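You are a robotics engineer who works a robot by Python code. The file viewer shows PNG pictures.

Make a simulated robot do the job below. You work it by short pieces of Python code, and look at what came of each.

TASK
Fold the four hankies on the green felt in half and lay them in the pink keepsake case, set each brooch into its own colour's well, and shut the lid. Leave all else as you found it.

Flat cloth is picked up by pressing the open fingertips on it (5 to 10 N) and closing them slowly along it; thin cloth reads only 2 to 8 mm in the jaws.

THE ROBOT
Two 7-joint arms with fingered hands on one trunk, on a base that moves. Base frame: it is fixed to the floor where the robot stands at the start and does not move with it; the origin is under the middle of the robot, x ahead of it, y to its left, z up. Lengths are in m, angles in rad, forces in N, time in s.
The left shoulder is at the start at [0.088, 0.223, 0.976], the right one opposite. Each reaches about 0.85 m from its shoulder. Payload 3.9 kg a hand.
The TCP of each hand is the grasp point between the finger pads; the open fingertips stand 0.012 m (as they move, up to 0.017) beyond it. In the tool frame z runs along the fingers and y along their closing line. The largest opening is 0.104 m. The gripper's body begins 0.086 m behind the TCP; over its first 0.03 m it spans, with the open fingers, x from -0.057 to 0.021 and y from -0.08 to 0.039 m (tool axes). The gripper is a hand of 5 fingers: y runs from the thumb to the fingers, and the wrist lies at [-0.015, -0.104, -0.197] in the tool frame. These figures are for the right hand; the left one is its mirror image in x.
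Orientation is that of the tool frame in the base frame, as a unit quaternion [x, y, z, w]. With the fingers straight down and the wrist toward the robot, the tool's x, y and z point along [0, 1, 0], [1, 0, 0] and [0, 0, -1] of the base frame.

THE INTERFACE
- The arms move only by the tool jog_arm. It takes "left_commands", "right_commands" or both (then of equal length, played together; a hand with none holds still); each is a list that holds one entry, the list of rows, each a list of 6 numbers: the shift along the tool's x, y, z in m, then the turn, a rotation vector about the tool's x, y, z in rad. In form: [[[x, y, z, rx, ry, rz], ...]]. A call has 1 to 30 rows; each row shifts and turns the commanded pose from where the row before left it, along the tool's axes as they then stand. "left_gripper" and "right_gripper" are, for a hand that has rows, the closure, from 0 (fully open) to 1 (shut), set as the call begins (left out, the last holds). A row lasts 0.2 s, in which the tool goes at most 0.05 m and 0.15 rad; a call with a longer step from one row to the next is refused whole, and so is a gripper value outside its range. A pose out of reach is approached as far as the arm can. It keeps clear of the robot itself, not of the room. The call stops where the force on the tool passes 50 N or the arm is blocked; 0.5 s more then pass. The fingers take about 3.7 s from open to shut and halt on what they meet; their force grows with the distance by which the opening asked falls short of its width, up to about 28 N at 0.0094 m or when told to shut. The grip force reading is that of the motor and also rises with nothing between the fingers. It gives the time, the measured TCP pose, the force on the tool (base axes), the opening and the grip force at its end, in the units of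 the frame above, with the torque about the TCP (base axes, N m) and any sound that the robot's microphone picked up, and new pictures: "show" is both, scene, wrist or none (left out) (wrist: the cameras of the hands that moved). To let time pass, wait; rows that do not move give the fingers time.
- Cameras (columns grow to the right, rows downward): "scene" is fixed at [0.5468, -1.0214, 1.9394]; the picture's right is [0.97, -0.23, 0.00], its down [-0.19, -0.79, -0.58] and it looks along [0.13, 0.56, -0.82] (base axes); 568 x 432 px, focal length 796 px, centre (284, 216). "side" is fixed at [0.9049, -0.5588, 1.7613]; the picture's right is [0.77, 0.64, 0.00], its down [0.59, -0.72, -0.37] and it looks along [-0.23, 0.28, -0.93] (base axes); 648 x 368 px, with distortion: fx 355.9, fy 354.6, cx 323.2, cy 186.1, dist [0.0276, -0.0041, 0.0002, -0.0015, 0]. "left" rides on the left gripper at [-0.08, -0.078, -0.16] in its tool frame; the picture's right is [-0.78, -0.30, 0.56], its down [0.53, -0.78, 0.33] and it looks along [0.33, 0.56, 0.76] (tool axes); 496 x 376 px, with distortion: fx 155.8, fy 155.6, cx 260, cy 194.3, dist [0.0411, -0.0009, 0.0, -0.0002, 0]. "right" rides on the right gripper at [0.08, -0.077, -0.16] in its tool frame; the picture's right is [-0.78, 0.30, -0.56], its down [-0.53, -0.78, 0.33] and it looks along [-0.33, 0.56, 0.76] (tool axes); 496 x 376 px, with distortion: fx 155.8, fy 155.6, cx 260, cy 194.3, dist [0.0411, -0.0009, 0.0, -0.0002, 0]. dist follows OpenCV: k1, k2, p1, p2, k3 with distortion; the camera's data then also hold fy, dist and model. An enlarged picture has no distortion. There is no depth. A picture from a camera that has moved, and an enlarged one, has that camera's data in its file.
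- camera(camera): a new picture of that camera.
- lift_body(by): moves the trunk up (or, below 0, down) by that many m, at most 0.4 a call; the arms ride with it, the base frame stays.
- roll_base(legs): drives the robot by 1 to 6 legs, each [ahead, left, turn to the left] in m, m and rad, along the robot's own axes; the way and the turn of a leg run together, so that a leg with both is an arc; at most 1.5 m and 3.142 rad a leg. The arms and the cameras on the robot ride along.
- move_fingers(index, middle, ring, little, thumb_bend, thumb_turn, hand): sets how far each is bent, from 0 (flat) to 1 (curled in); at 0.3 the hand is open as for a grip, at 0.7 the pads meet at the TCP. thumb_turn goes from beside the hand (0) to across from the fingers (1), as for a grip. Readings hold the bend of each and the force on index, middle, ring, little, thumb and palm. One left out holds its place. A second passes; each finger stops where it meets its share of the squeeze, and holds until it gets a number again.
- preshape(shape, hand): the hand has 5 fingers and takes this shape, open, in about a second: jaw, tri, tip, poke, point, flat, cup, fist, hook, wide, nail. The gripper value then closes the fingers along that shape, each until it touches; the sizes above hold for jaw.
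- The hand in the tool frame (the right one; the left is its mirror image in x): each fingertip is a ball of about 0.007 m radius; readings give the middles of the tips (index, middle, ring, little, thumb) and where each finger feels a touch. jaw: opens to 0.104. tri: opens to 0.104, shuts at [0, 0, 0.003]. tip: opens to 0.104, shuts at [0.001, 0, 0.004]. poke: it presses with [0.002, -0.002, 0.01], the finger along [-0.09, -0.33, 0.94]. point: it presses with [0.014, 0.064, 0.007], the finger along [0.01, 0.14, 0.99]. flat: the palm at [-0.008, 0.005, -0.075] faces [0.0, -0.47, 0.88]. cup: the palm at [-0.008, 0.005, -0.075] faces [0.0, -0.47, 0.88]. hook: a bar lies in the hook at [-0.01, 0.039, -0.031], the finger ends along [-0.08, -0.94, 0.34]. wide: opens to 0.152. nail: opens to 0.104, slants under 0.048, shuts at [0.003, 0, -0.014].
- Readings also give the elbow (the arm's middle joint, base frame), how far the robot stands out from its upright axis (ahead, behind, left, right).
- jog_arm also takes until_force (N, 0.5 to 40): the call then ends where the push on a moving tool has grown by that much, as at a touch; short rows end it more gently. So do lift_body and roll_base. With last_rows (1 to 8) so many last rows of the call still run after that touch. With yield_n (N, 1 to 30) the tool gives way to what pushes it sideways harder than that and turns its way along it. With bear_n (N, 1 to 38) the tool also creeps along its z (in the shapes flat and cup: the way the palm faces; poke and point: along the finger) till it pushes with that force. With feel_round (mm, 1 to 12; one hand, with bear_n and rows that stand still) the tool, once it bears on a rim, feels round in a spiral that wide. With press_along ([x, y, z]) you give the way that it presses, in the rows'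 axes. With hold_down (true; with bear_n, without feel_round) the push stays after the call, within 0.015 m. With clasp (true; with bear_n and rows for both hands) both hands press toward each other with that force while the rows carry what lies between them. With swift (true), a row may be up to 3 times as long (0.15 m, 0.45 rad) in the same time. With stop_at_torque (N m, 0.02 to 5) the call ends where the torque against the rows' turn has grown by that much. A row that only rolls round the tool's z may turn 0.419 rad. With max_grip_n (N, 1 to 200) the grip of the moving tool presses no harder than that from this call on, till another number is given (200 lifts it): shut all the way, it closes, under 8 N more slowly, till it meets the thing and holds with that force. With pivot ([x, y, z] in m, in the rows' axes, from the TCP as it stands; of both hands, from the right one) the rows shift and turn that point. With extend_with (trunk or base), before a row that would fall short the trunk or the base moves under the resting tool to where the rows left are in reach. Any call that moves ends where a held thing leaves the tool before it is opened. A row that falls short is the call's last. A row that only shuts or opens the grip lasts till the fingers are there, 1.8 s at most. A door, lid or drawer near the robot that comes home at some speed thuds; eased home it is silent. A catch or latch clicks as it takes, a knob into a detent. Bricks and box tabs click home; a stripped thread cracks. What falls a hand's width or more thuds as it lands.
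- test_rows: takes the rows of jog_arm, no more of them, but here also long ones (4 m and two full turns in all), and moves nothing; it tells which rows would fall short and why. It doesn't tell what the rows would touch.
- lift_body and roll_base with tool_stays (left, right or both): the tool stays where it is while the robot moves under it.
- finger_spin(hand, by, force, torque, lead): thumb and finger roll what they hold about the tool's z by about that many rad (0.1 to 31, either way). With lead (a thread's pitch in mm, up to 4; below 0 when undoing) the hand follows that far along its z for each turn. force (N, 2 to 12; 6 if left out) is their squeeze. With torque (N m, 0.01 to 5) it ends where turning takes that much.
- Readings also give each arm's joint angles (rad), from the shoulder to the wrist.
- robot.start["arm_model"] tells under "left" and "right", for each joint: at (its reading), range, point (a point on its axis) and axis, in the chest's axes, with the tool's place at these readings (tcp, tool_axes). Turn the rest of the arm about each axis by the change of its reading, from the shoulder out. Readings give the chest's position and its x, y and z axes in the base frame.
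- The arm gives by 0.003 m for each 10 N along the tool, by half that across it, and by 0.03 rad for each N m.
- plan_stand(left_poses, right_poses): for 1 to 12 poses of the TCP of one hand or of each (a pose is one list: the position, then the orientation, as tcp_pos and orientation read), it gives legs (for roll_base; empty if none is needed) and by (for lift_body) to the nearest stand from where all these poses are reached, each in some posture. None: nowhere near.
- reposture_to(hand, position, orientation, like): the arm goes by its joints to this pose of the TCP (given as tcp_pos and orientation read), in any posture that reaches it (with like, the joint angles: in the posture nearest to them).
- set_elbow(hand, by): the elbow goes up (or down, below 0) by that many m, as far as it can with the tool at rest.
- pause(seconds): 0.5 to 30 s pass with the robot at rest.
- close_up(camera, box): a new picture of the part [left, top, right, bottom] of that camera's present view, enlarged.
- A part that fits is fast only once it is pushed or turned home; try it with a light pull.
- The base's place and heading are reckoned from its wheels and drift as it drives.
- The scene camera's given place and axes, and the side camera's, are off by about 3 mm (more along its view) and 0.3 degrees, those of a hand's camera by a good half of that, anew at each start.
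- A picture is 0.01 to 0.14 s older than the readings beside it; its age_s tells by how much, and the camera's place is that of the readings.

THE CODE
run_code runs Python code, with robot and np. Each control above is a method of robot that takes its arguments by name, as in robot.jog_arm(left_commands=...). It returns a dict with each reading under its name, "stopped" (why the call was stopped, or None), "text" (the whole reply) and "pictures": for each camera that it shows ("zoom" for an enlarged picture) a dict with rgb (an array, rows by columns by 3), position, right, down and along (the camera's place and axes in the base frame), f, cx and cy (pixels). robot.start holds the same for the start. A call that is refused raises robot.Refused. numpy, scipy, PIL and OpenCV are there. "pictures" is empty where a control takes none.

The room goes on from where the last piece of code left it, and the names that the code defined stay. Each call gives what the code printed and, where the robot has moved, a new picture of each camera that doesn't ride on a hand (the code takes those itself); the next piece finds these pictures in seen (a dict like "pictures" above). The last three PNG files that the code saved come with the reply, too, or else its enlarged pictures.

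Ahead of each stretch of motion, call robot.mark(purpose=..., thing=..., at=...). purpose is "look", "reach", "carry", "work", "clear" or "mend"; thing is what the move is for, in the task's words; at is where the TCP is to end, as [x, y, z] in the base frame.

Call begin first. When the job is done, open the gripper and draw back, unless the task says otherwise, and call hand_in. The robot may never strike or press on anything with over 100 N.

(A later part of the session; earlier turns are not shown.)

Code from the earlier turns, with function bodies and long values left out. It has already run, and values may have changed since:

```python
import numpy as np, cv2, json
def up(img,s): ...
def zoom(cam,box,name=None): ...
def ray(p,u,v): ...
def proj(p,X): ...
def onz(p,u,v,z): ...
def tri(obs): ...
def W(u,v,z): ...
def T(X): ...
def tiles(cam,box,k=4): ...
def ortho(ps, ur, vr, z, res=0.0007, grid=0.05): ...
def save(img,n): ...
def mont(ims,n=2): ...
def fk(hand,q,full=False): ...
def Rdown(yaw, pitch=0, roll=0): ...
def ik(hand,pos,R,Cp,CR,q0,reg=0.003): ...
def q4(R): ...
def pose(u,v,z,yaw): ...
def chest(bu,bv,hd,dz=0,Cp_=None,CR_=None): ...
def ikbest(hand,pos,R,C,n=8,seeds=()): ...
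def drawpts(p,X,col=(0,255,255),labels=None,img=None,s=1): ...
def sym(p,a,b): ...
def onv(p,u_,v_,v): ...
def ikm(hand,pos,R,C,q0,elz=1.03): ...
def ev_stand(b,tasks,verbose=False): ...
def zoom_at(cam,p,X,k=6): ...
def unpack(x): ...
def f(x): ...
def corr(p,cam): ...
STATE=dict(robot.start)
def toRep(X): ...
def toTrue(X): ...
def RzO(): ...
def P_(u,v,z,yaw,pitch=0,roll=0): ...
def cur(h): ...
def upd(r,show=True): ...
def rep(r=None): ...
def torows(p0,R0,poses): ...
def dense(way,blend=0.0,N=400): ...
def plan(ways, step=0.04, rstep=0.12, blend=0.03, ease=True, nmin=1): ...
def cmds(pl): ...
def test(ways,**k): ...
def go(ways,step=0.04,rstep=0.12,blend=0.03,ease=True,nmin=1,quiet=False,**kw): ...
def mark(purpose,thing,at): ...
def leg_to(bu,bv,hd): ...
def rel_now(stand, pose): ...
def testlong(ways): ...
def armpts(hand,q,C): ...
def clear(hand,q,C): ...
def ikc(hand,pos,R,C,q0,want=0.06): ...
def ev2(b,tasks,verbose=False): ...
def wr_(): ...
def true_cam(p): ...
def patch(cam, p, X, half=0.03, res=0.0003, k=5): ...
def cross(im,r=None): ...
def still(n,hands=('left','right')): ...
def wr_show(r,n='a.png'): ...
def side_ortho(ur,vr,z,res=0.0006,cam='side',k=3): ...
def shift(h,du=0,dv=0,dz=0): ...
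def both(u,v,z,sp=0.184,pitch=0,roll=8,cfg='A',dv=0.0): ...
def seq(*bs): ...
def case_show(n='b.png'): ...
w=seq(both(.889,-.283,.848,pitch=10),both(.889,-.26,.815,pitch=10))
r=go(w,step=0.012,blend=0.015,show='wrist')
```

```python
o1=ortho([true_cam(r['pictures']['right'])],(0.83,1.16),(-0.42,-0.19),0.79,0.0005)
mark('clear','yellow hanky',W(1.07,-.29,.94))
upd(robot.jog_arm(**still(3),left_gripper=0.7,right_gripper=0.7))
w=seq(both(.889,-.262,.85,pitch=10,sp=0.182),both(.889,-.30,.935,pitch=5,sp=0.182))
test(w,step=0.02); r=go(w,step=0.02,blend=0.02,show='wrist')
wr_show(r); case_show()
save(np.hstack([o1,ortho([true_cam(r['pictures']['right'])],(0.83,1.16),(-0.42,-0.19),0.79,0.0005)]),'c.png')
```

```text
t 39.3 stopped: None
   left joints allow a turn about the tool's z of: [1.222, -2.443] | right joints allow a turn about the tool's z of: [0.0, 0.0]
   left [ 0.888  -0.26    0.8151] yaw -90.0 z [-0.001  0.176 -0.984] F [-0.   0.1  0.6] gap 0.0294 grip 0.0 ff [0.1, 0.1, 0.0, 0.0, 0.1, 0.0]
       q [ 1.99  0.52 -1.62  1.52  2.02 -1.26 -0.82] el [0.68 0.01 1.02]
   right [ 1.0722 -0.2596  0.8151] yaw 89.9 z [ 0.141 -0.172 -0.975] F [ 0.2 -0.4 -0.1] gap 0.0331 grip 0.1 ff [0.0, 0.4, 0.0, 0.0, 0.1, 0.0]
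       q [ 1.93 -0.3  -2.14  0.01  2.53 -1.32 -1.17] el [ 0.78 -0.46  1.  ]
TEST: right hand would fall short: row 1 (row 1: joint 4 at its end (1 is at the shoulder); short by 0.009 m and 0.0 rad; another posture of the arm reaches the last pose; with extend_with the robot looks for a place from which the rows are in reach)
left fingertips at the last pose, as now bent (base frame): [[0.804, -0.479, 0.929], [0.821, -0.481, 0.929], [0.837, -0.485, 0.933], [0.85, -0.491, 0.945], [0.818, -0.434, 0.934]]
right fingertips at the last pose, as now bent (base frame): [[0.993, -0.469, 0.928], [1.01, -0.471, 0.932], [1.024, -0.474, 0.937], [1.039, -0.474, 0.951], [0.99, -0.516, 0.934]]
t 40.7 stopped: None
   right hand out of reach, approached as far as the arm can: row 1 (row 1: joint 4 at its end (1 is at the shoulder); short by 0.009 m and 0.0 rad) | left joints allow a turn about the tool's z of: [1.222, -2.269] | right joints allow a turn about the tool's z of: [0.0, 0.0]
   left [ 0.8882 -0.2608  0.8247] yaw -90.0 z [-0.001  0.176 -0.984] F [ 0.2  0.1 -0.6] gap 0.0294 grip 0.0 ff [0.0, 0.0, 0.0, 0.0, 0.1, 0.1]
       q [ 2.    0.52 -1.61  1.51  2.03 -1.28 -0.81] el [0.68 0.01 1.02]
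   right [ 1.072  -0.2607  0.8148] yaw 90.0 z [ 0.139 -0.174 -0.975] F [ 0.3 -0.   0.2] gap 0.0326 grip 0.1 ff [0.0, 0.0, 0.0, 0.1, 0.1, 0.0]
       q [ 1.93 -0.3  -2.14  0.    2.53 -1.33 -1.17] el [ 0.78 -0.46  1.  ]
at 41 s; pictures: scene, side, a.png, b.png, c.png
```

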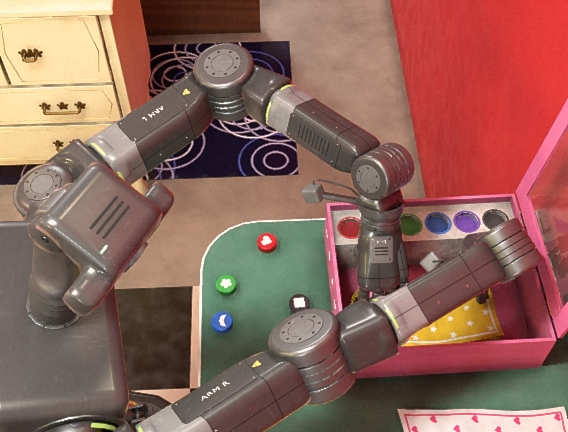

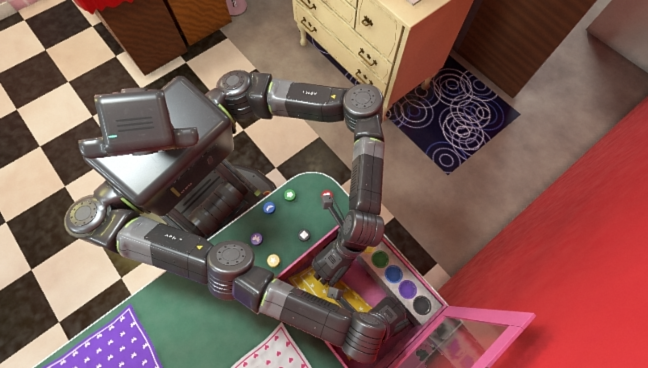

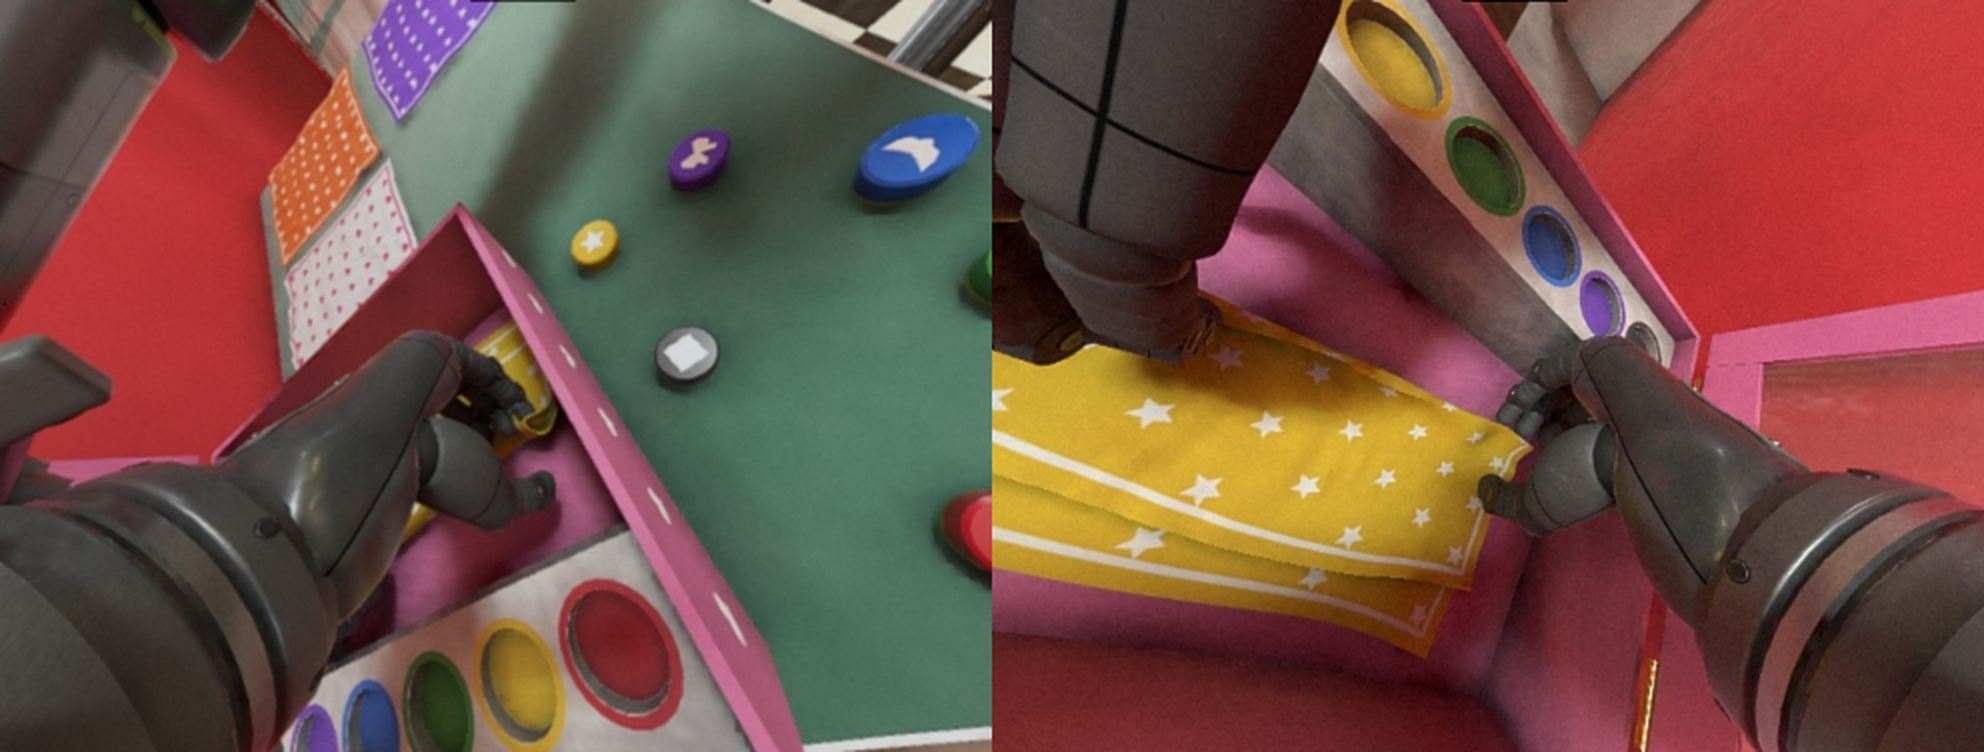

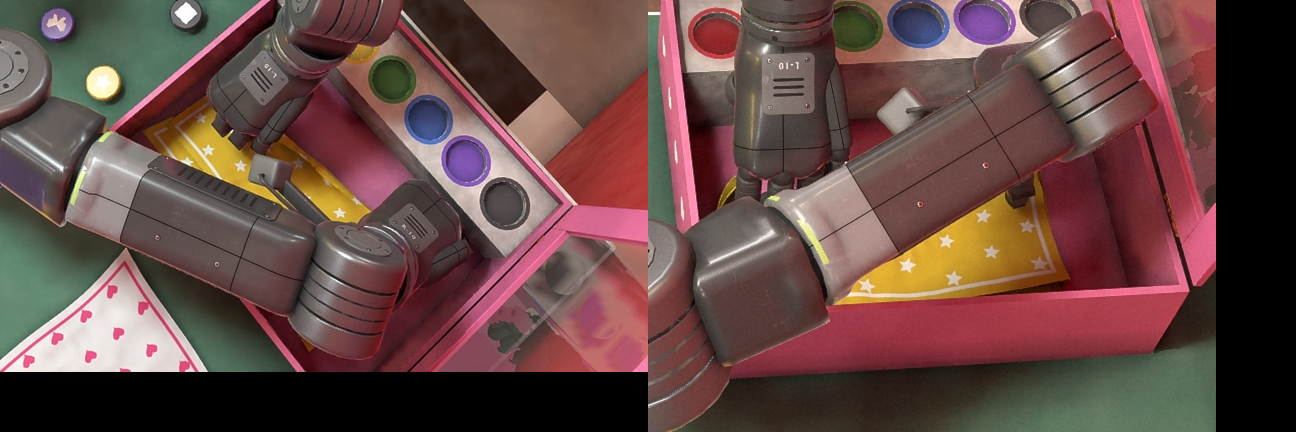

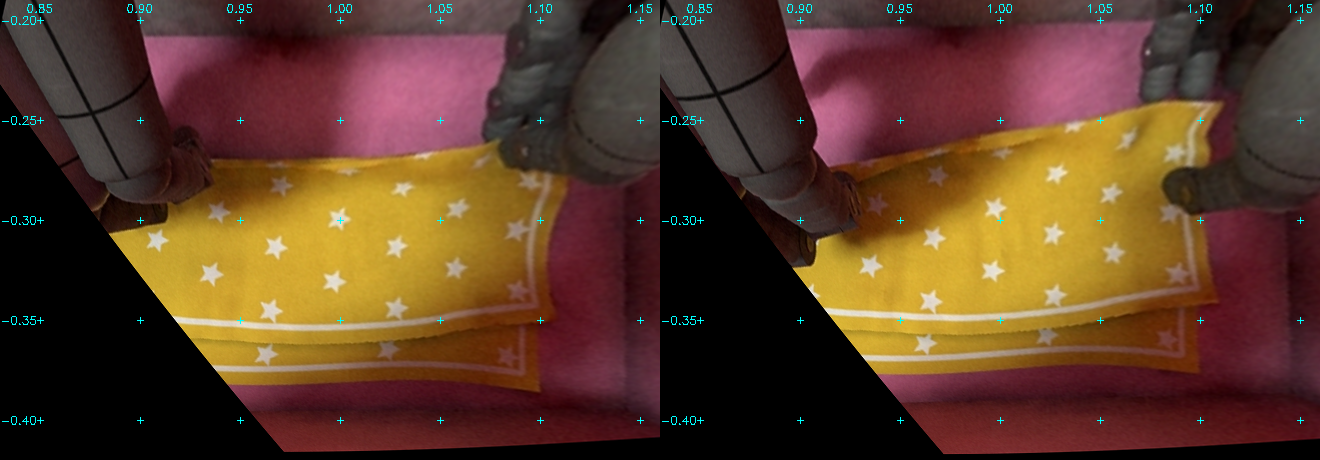

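```python
def ok(ways,**k):
    t_=robot.test_rows(**cmds(plan(ways,**k)))['text']; good=t_.startswith('every row is in reach')
    if not good: print('TEST:',t_.split('\nleft fingertips')[0].split('\nright fingertips')[0])
    return good
for w in [ {'left':[P_(.889,-.268,.86,-90,10),P_(.889,-.34,.94,-90,3)],'right':[P_(1.064,-.285,.835,90,8,-8),P_(1.06,-.36,.94,90,3,-8)]},
           {'left':[P_(.889,-.268,.86,-90,10),P_(.889,-.34,.94,-90,3)],'right':[P_(1.05,-.30,.825,90,5,-8),P_(1.06,-.36,.94,90,3,-8)]}]:
    print(ok(w,step=0.02,blend=0.01))
```

```text
True
True
at 41 s; pictures: scene, side
```

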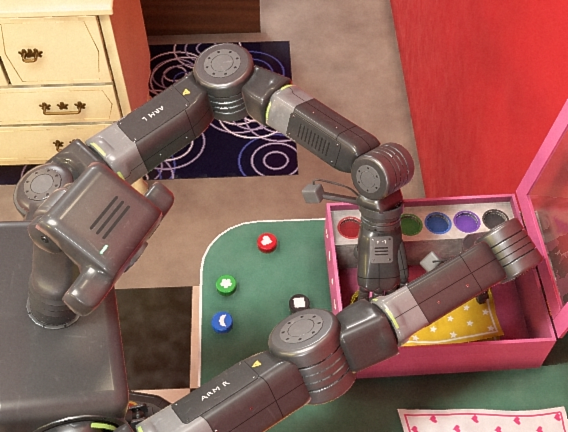

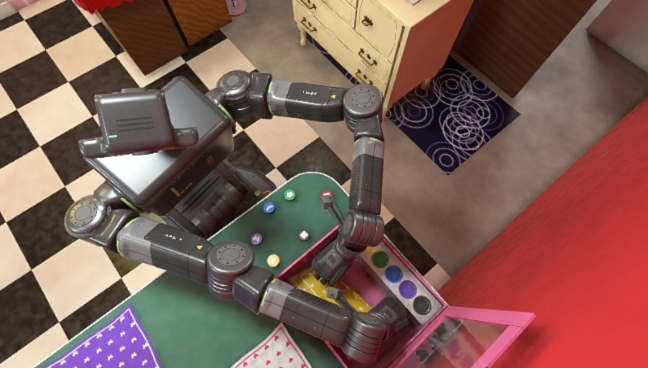

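```python
mark('clear','yellow hanky',W(1.06,-.50,.94))
w={'left':[P_(.889,-.268,.86,-90,10),P_(.889,-.34,.935,-90,3),P_(.885,-.50,.94,-90,0)],'right':[P_(1.064,-.285,.835,90,8,-8),P_(1.06,-.35,.935,90,3,-8),P_(1.06,-.52,.94,90,0,-5)]}
if ok(w,step=0.025,blend=0.012):
    r=go(w,step=0.025,blend=0.012,show='wrist')
    wr_show(r); case_show()
    save(np.hstack([side_ortho((0.8,1.18),(-0.43,-0.1),0.79,0.0005),side_ortho((0.8,1.18),(-0.43,-0.1),0.79,0.0005,'scene')]),'c.png')
```

```text
t 45.0 stopped: None
   left joints allow a turn about the tool's z of: [0.698, -1.745] | right joints allow a turn about the tool's z of: [2.094, -0.524]
   left [ 0.8857 -0.5001  0.9394] yaw -90.1 z [-0.     0.002 -1.   ] F [ 0.1 -0.1  0.2] gap 0.0294 grip 0.2 ff [0.0, 0.0, 0.0, 0.0, 0.1, 0.0]
       q [ 2.14 -0.01 -1.47  1.18  2.14 -1.22 -0.57] el [ 0.73 -0.15  1.08]
   right [ 1.0581 -0.5204  0.9394] yaw 89.9 z [ 0.088  0.    -0.996] F [ 0.2  0.  -0.1] gap 0.0326 grip 0.0 ff [0.0, 0.0, 0.1, 0.0, 0.0, 0.1]
       q [ 2.27  0.64 -1.86  1.    2.39 -1.34 -1.1 ] el [ 0.78 -0.76  1.09]
at 45 s; pictures: scene, side, a.png, b.png, c.png
```

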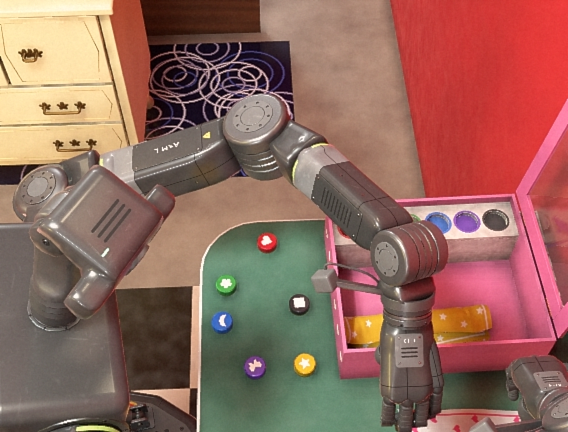

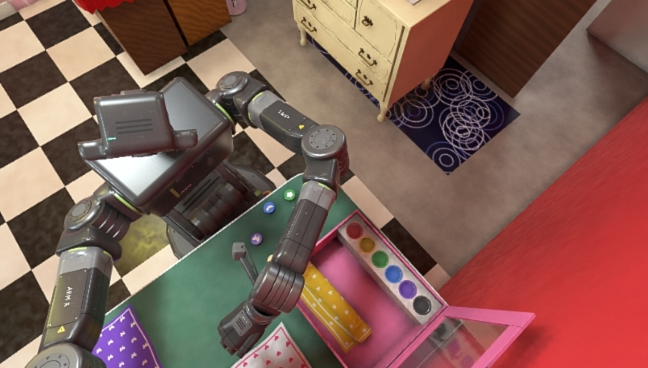

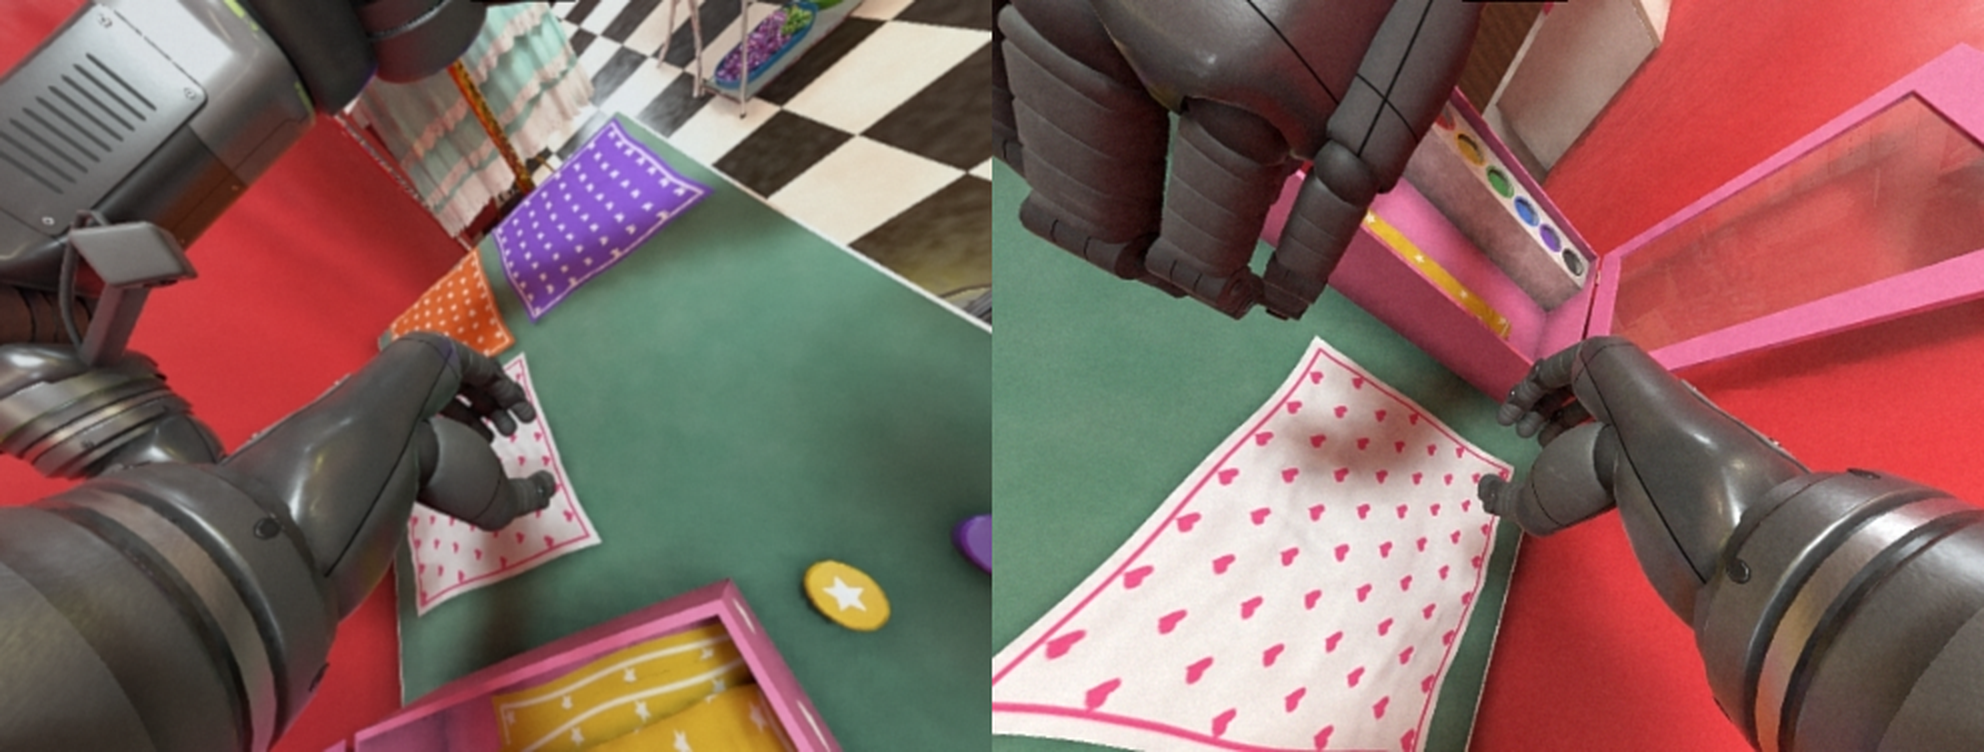

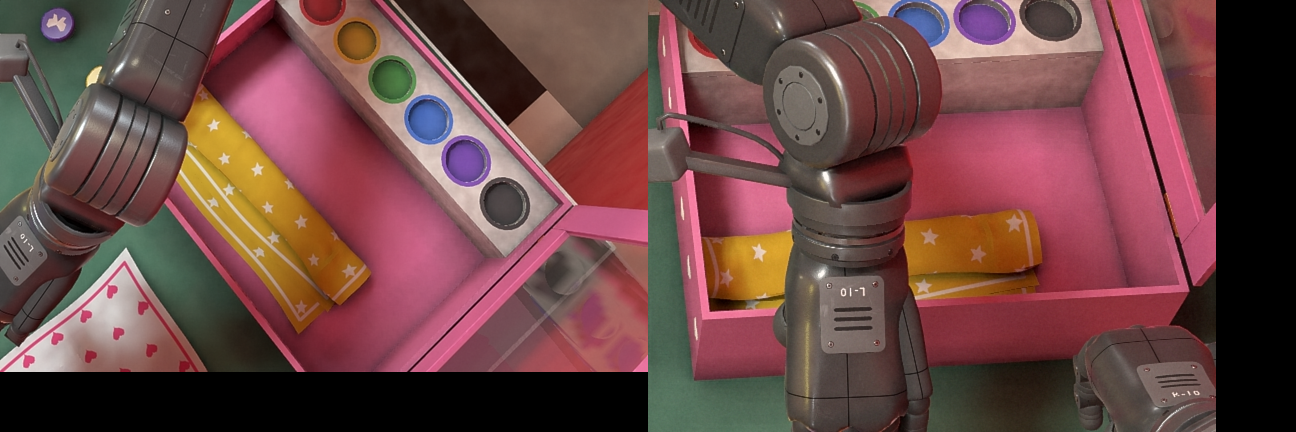

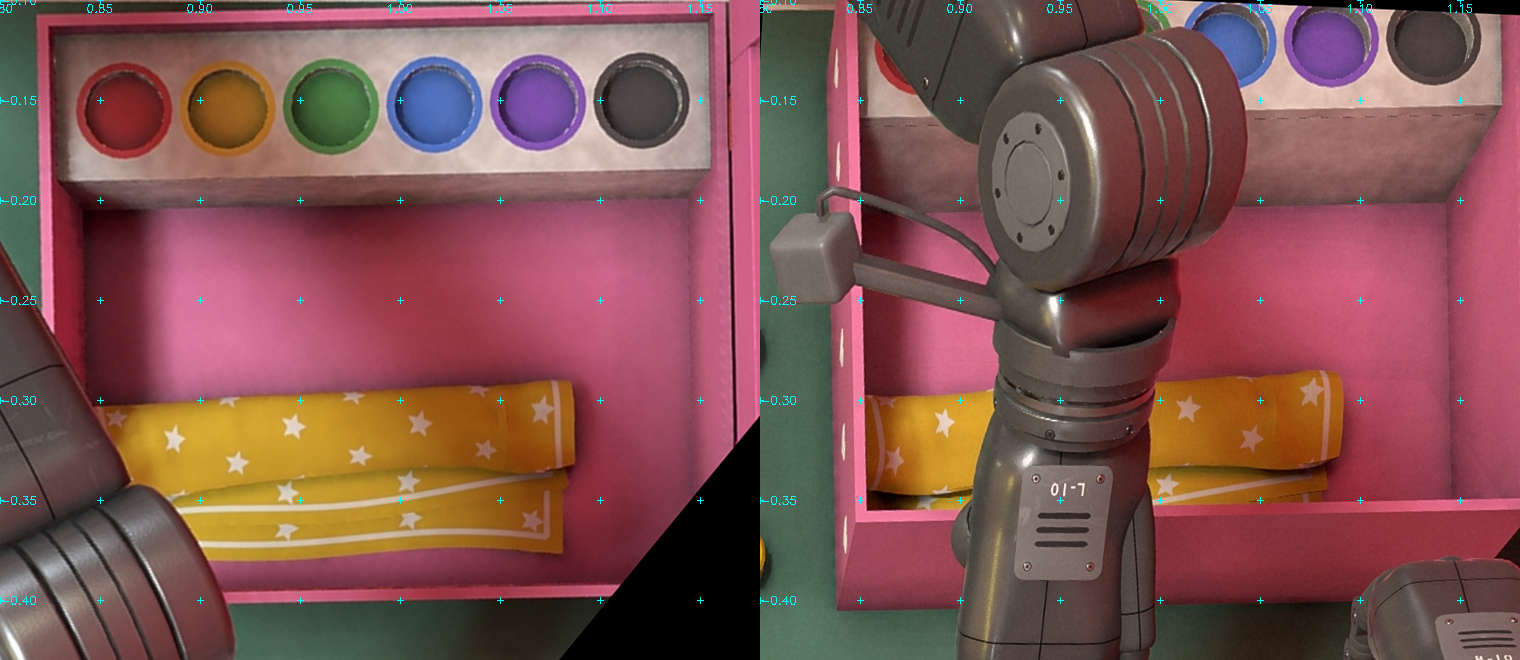

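```python
zs=[zoom('side',[295,255,385,360]),zoom('scene',[410,285,510,360]),zoom('scene',[335,290,430,362]),zoom('left',[240,290,400,376]),zoom('right',[180,95,275,175]),zoom('side',[325,310,400,360])]
save(mont([z['rgb'] for z in zs],3),'a.png')
print([z['rgb'].shape for z in zs])
```

```text
[(372, 648, 3), (432, 568, 3), (432, 568, 3), (375, 496, 3), (375, 496, 3), (372, 648, 3)]
at 45 s; pictures: a.png
```

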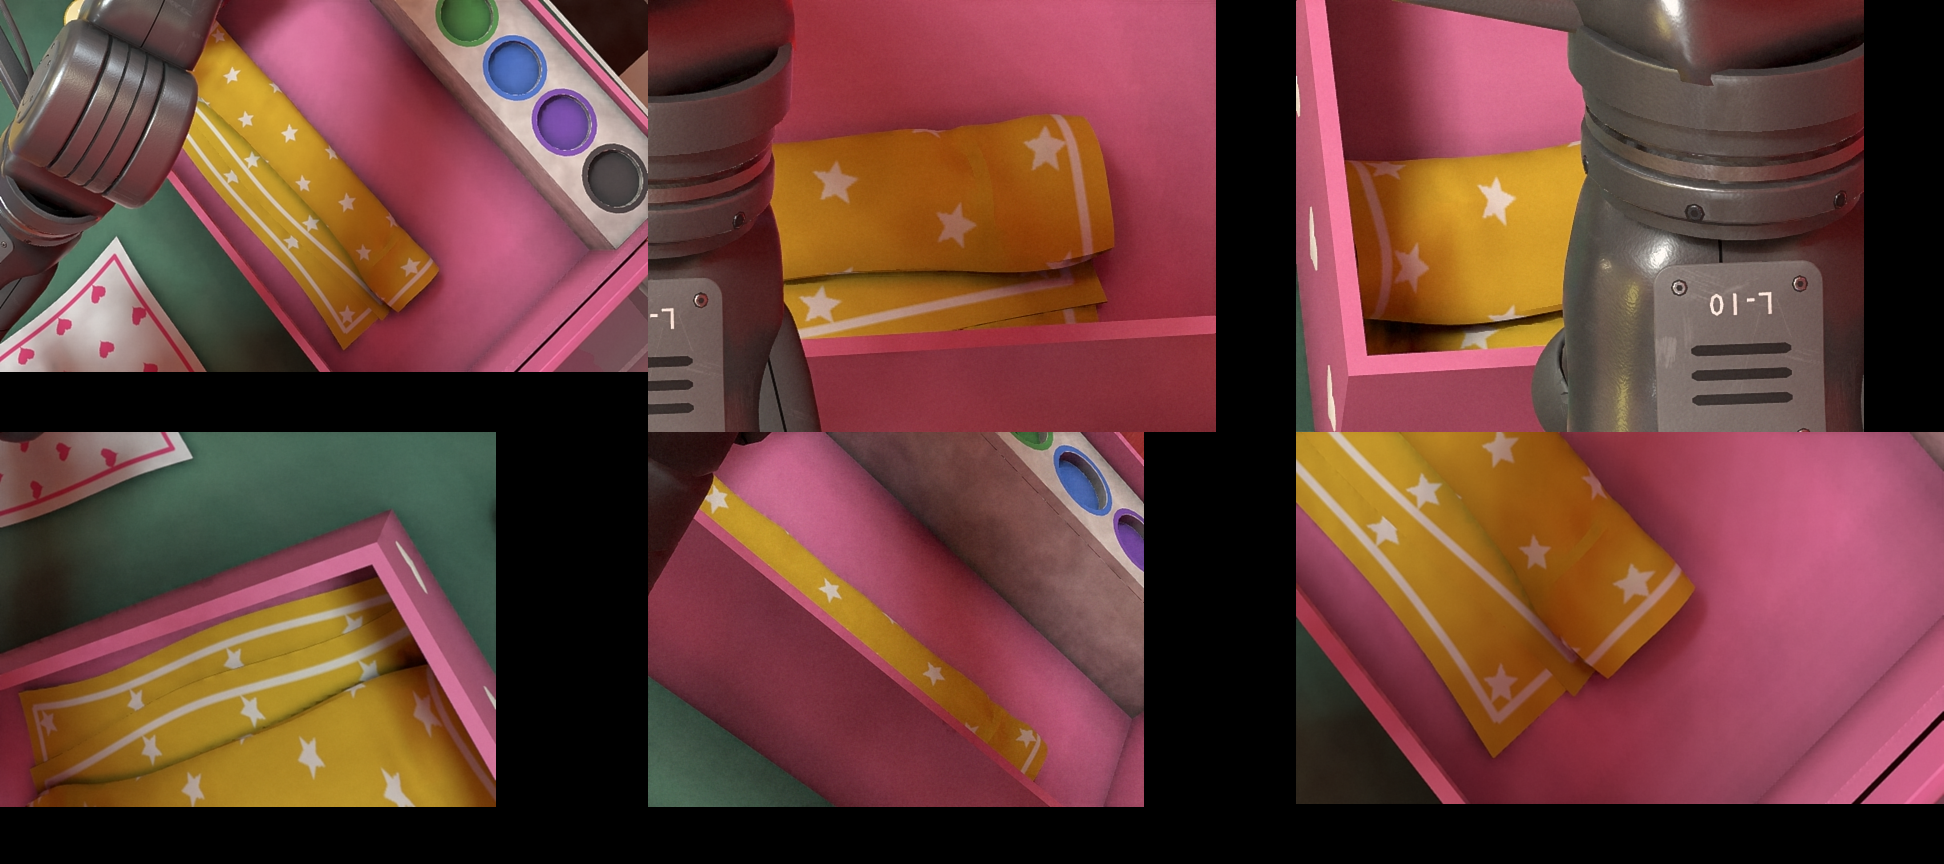

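```python
s0,c1,c2,l3,r4,s5=corr(zs[0],'side'),corr(zs[1],'scene'),corr(zs[2],'scene'),true_cam(zs[3]),true_cam(zs[4]),corr(zs[5],'side')
for n,o in {'A':[(s5,1633-1296,583-432),(c1,1045-648,150),(r4,1025-648,737-432)],'B':[(s5,1535-1296,553-432),(c1,956-648,225)],'C':[(s5,1500-1296,448-432),(c1,835-648,183),(r4,934-648,673-432)],
 'E':[(s0,290,133),(r4,830-648,591-432),(l3,392,788-432)],'G':[(s0,232,76),(c2,1496-1296,201),(r4,716-648,499-432)],'D':[(s0,303,184),(l3,194,789-432)],'F':[(s0,246,119),(l3,310,757-432)],
 'upper':[(s5,1424-1296,492-432),(c1,820-648,305),(l3,152,749-432)],'lowcorner':[(s5,1500-1296,685-432),(l3,48,722-432)],'flapcorner':[(s5,1608-1296,678-432),(c1,1113-648,247)],'upcorner':[(s5,1576-1296,694-432),(c1,1106-648,302)]}.items():
    X,e=tri(o); print(n,T(X),e)
```

```text
A [ 1.0691 -0.3073  0.8119] [0.3, 0.8, 0.5]
B [ 1.0425 -0.3255  0.8021] [0.2, 0.2]
C [ 1.0096 -0.3136  0.8092] [0.4, 1.0, 0.7]
E [ 0.932  -0.3028  0.7726] [16.2, 21.8, 30.4]
G [ 0.8897 -0.321   0.8096] [0.3, 0.8, 0.6]
D [ 0.98   -0.328   0.7982] [0.5, 0.5]
F [ 0.9193 -0.3317  0.801 ] [0.1, 0.1]
upper [ 1.0043 -0.3404  0.7853] [0.6, 0.4, 0.7]
lowcorner [ 1.0665 -0.36    0.7853] [0.4, 0.4]
flapcorner [ 1.0869 -0.3317  0.797 ] [0.0, 0.0]
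upcorner [ 1.0851 -0.3427  0.7852] [0.3, 0.3]
at 45 s; pictures: none, as the robot has not moved
```

```python
mark('mend','yellow hanky',W(.968,-.341,.801))
upd(robot.move_fingers(hand='left',index=0.7,middle=0.7,ring=0.7,little=0.7,thumb_bend=0.25,thumb_turn=0.1))
print(STATE['left_fingertips'],STATE['left_bend'])
w={'left':[P_(.93,-.38,.935,-90,-3),P_(.968,-.338,.91,-90,-5),P_(.968,-.341,.83,-90,-5)]}
if ok(w,step=0.03,blend=0.02):
    r=go(w,step=0.03,blend=0.02,show='wrist')
    pl_,pr_=wr_(); up(np.hstack([pl_['rgb'],pr_['rgb']]),2).save('a.png'); case_show()
```

```text
t 46.3 stopped: None
   left [ 0.8856 -0.5005  0.9395] yaw -90.1 z [-0.     0.004 -1.   ] F [0. 0. 0.] gap 0.0718 grip 0.0 ff [0.0, 0.0, 0.0, 0.0, 0.0, 0.0]
       q [ 2.14 -0.01 -1.47  1.17  2.14 -1.22 -0.57] el [ 0.73 -0.15  1.08]
   right [ 1.0581 -0.5209  0.9393] yaw 89.8 z [ 0.088  0.002 -0.996] F [ 0.2 -0.1 -0.1] gap 0.0326 grip 0.2 ff [0.0, 0.1, 0.1, 0.1, 0.1, 0.0]
       q [ 2.27  0.64 -1.86  1.    2.39 -1.34 -1.1 ] el [ 0.78 -0.76  1.08]
[[-0.006, 0.0069, 0.0041], [0.0106, 0.0065, 0.004], [0.0268, 0.0074, 0.0], [0.0432, 0.0095, -0.0119], [-0.0534, -0.063, -0.0112]] [0.69, 0.7, 0.7, 0.7, 0.33, 0.63]
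t 49.1 stopped: None
   left joints allow a turn about the tool's z of: [0.698, -3.316]
   left [ 0.9681 -0.3406  0.8301] yaw -90.1 z [ 0.    -0.086 -0.996] F [0.5 0.2 0.2] gap 0.117 grip 0.0 ff [0.1, 0.0, 0.0, 0.0, 0.1, 0.0]
       q [ 1.87  0.26 -1.47  1.06  2.15 -1.27 -1.03] el [ 0.72 -0.06  0.99]
   right [ 1.058  -0.521   0.9395] yaw 89.8 z [ 0.09   0.    -0.996] F [ 0.2  0.  -0.2] gap 0.0326 grip 0.0 ff [0.1, 0.2, 0.0, 0.0, 0.0, 0.0]
       q [ 2.27  0.64 -1.86  1.    2.39 -1.34 -1.1 ] el [ 0.78 -0.76  1.09]
at 49 s; pictures: scene, side, a.png, b.png
```

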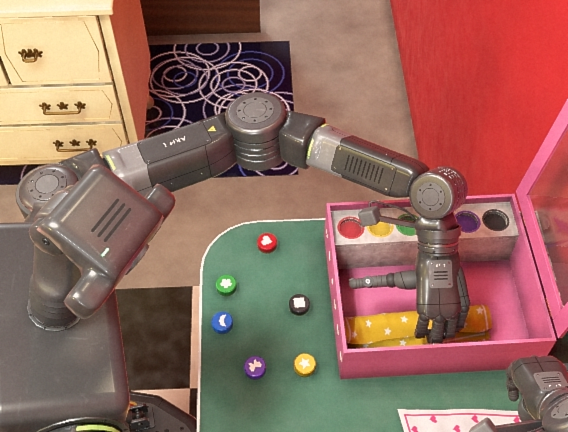

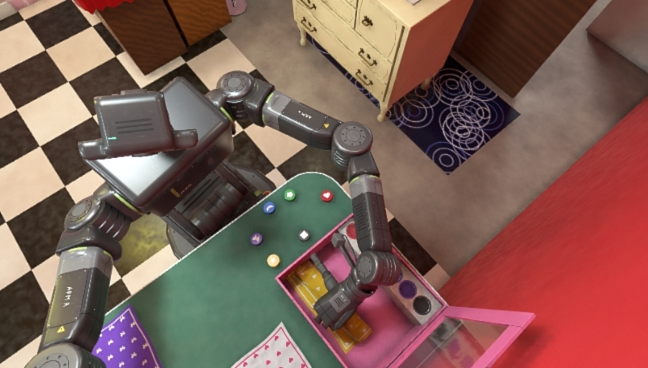

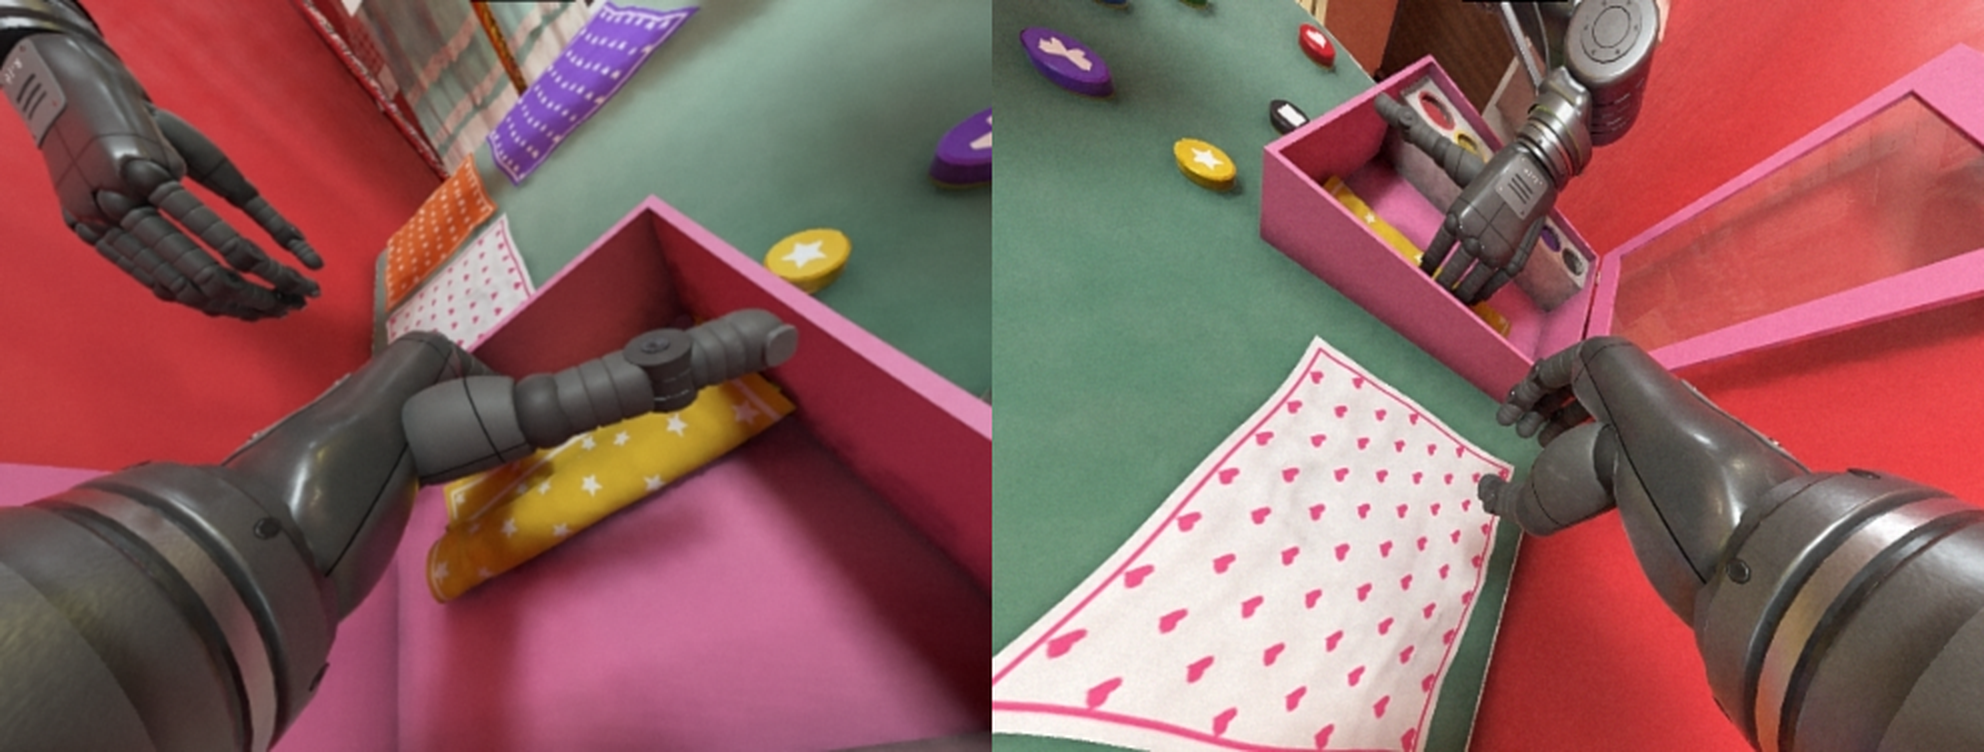

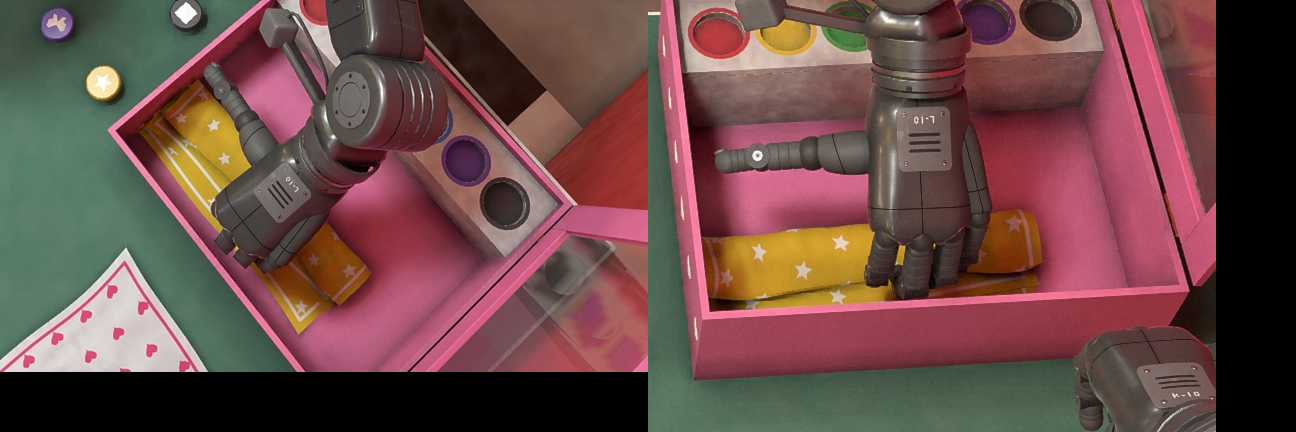

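```python
def tips(h):
    p,R=cur(h); return T(toTrue(np.array(STATE[h+'_fingertips'])@R.T+p))
print(STATE['left_fingertips']); print(tips('left'))
w={'left':[P_(.974,-.343,.81,-90,-5),P_(.974,-.343,.7995,-90,-5)]}
if ok(w,step=0.01,blend=0.003):
    r=go(w,step=0.01,blend=0.003,until_force=2.5); print(tips('left'))
    pl_,pr_=wr_(); up(np.hstack([pl_['rgb'],pr_['rgb']]),2).save('a.png'); case_show()
```

```text
[[-0.006, 0.0069, 0.0041], [0.0106, 0.0065, 0.004], [0.0268, 0.0074, 0.0], [0.0407, 0.0106, -0.012], [-0.1044, -0.0387, -0.0692]]
[[ 0.9621 -0.3478  0.8266]
 [ 0.9787 -0.3474  0.8267]
 [ 0.9949 -0.348   0.8307]
 [ 1.0088 -0.3502  0.843 ]
 [ 0.8638 -0.2959  0.8957]]
t 50.9 stopped: None
   left joints allow a turn about the tool's z of: [0.524, -3.316]
   left [ 0.974  -0.3434  0.7993] yaw -89.6 z [-0.001 -0.092 -0.996] F [0.1 0.2 0. ] gap 0.1171 grip 0.1 ff [0.0, 0.0, 0.1, 0.0, 0.0, 0.0]
       q [ 1.83  0.24 -1.5   1.03  2.15 -1.22 -1.07] el [ 0.72 -0.07  0.97]
   right [ 1.0581 -0.5208  0.9394] yaw 89.8 z [ 0.088  0.002 -0.996] F [ 0.3 -0.1 -0.1] gap 0.0326 grip 0.2 ff [0.0, 0.0, 0.0, 0.1, 0.0, 0.0]
       q [ 2.28  0.65 -1.86  1.    2.39 -1.34 -1.1 ] el [ 0.78 -0.76  1.08]
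[[ 0.968  -0.3507  0.7959]
 [ 0.9846 -0.3502  0.7959]
 [ 1.0008 -0.3506  0.7999]
 [ 1.0148 -0.3526  0.8122]
 [ 0.8694 -0.2991  0.8648]]
at 51 s; pictures: scene, side, a.png, b.png
```

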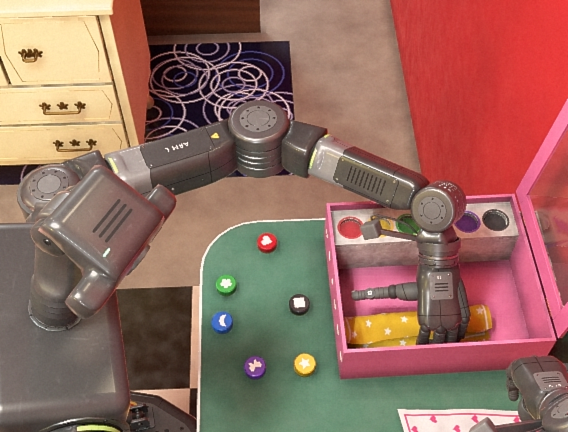

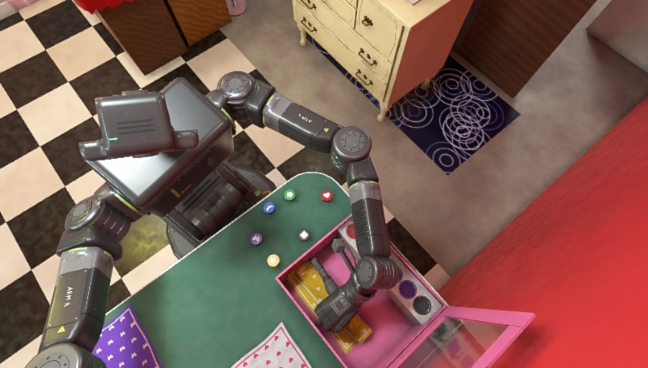

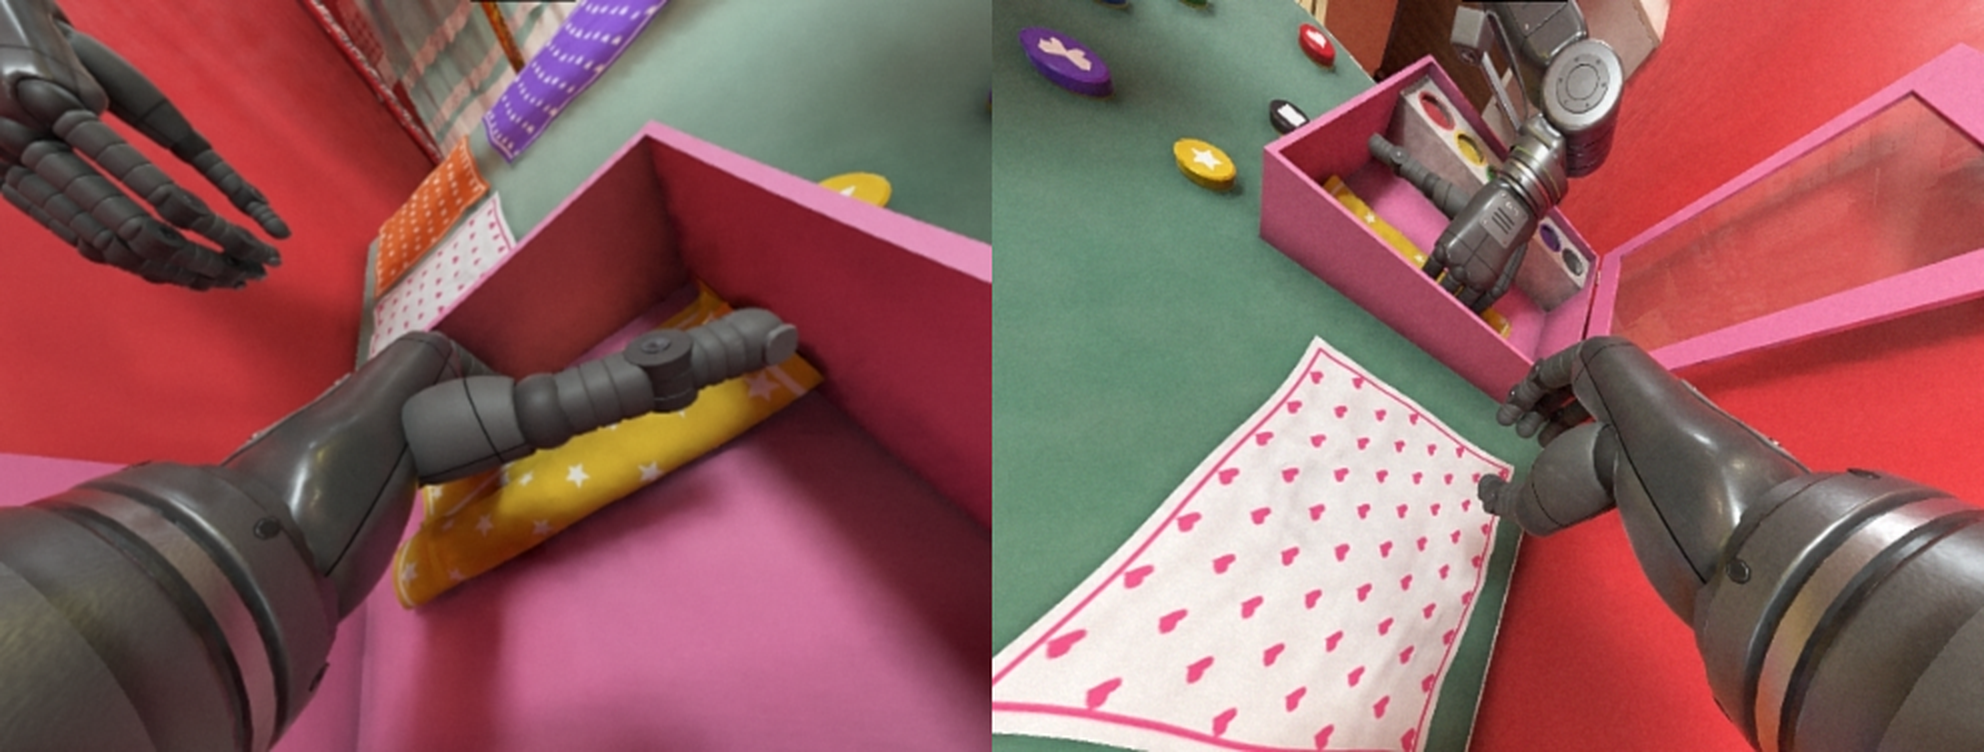

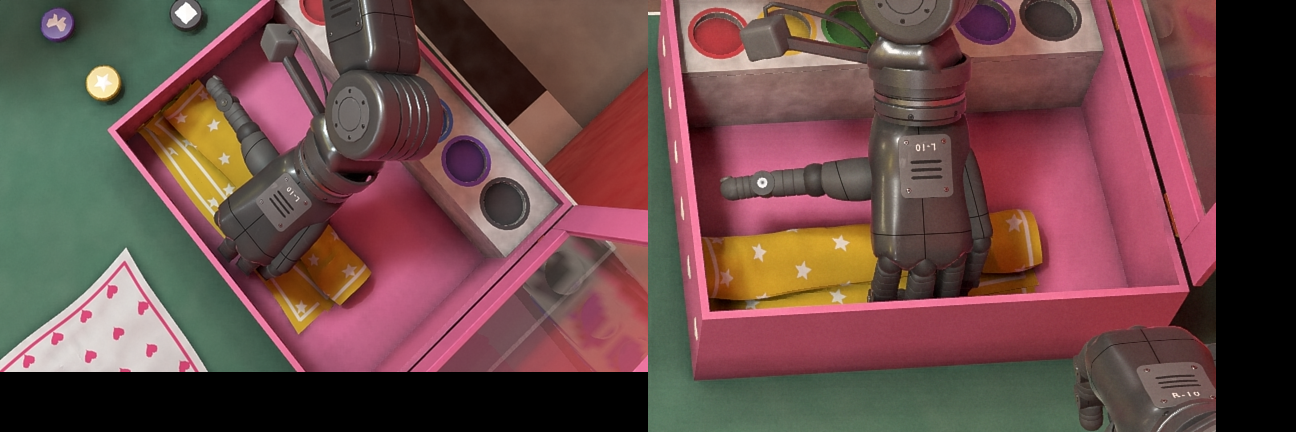

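```python
mark('mend','yellow hanky',W(.978,-.26,.82))
w={'left':[P_(.974,-.338,.7975,-90,-2),P_(.974,-.324,.7985,-90,4),P_(.975,-.305,.818,-90,10),P_(.976,-.29,.826,-90,12)]}
if ok(w,step=0.007,blend=0.004):
    r=go(w,step=0.007,blend=0.004); print(tips('left'))
    pl_,pr_=wr_(); up(np.hstack([pl_['rgb'],pr_['rgb']]),2).save('a.png'); case_show()
```

```text
t 53.4 stopped: None
   left joints allow a turn about the tool's z of: [0.524, -3.316]
   left [ 0.9763 -0.29    0.826 ] yaw -90.0 z [ 0.002  0.21  -0.978] F [0.5 0.2 0.1] gap 0.1171 grip 0.1 ff [0.1, 0.0, 0.1, 0.0, 0.0, 0.0]
       q [ 1.99  0.21 -1.62  0.98  2.06 -1.39 -1.01] el [ 0.72 -0.08  1.02]
   right [ 1.0583 -0.5209  0.9391] yaw 89.8 z [ 0.088  0.002 -0.996] F [0.3 0.1 0.1] gap 0.0326 grip 0.1 ff [0.0, 0.0, 0.0, 0.1, 0.1, 0.0]
       q [ 2.27  0.64 -1.86  1.    2.39 -1.34 -1.1 ] el [ 0.78 -0.76  1.08]
[[ 0.9703 -0.2959  0.8205]
 [ 0.9869 -0.2956  0.8207]
 [ 1.0031 -0.2973  0.8245]
 [ 1.017  -0.303   0.8356]
 [ 0.8718 -0.2666  0.9016]]
at 53 s; pictures: scene, side, a.png, b.png
```

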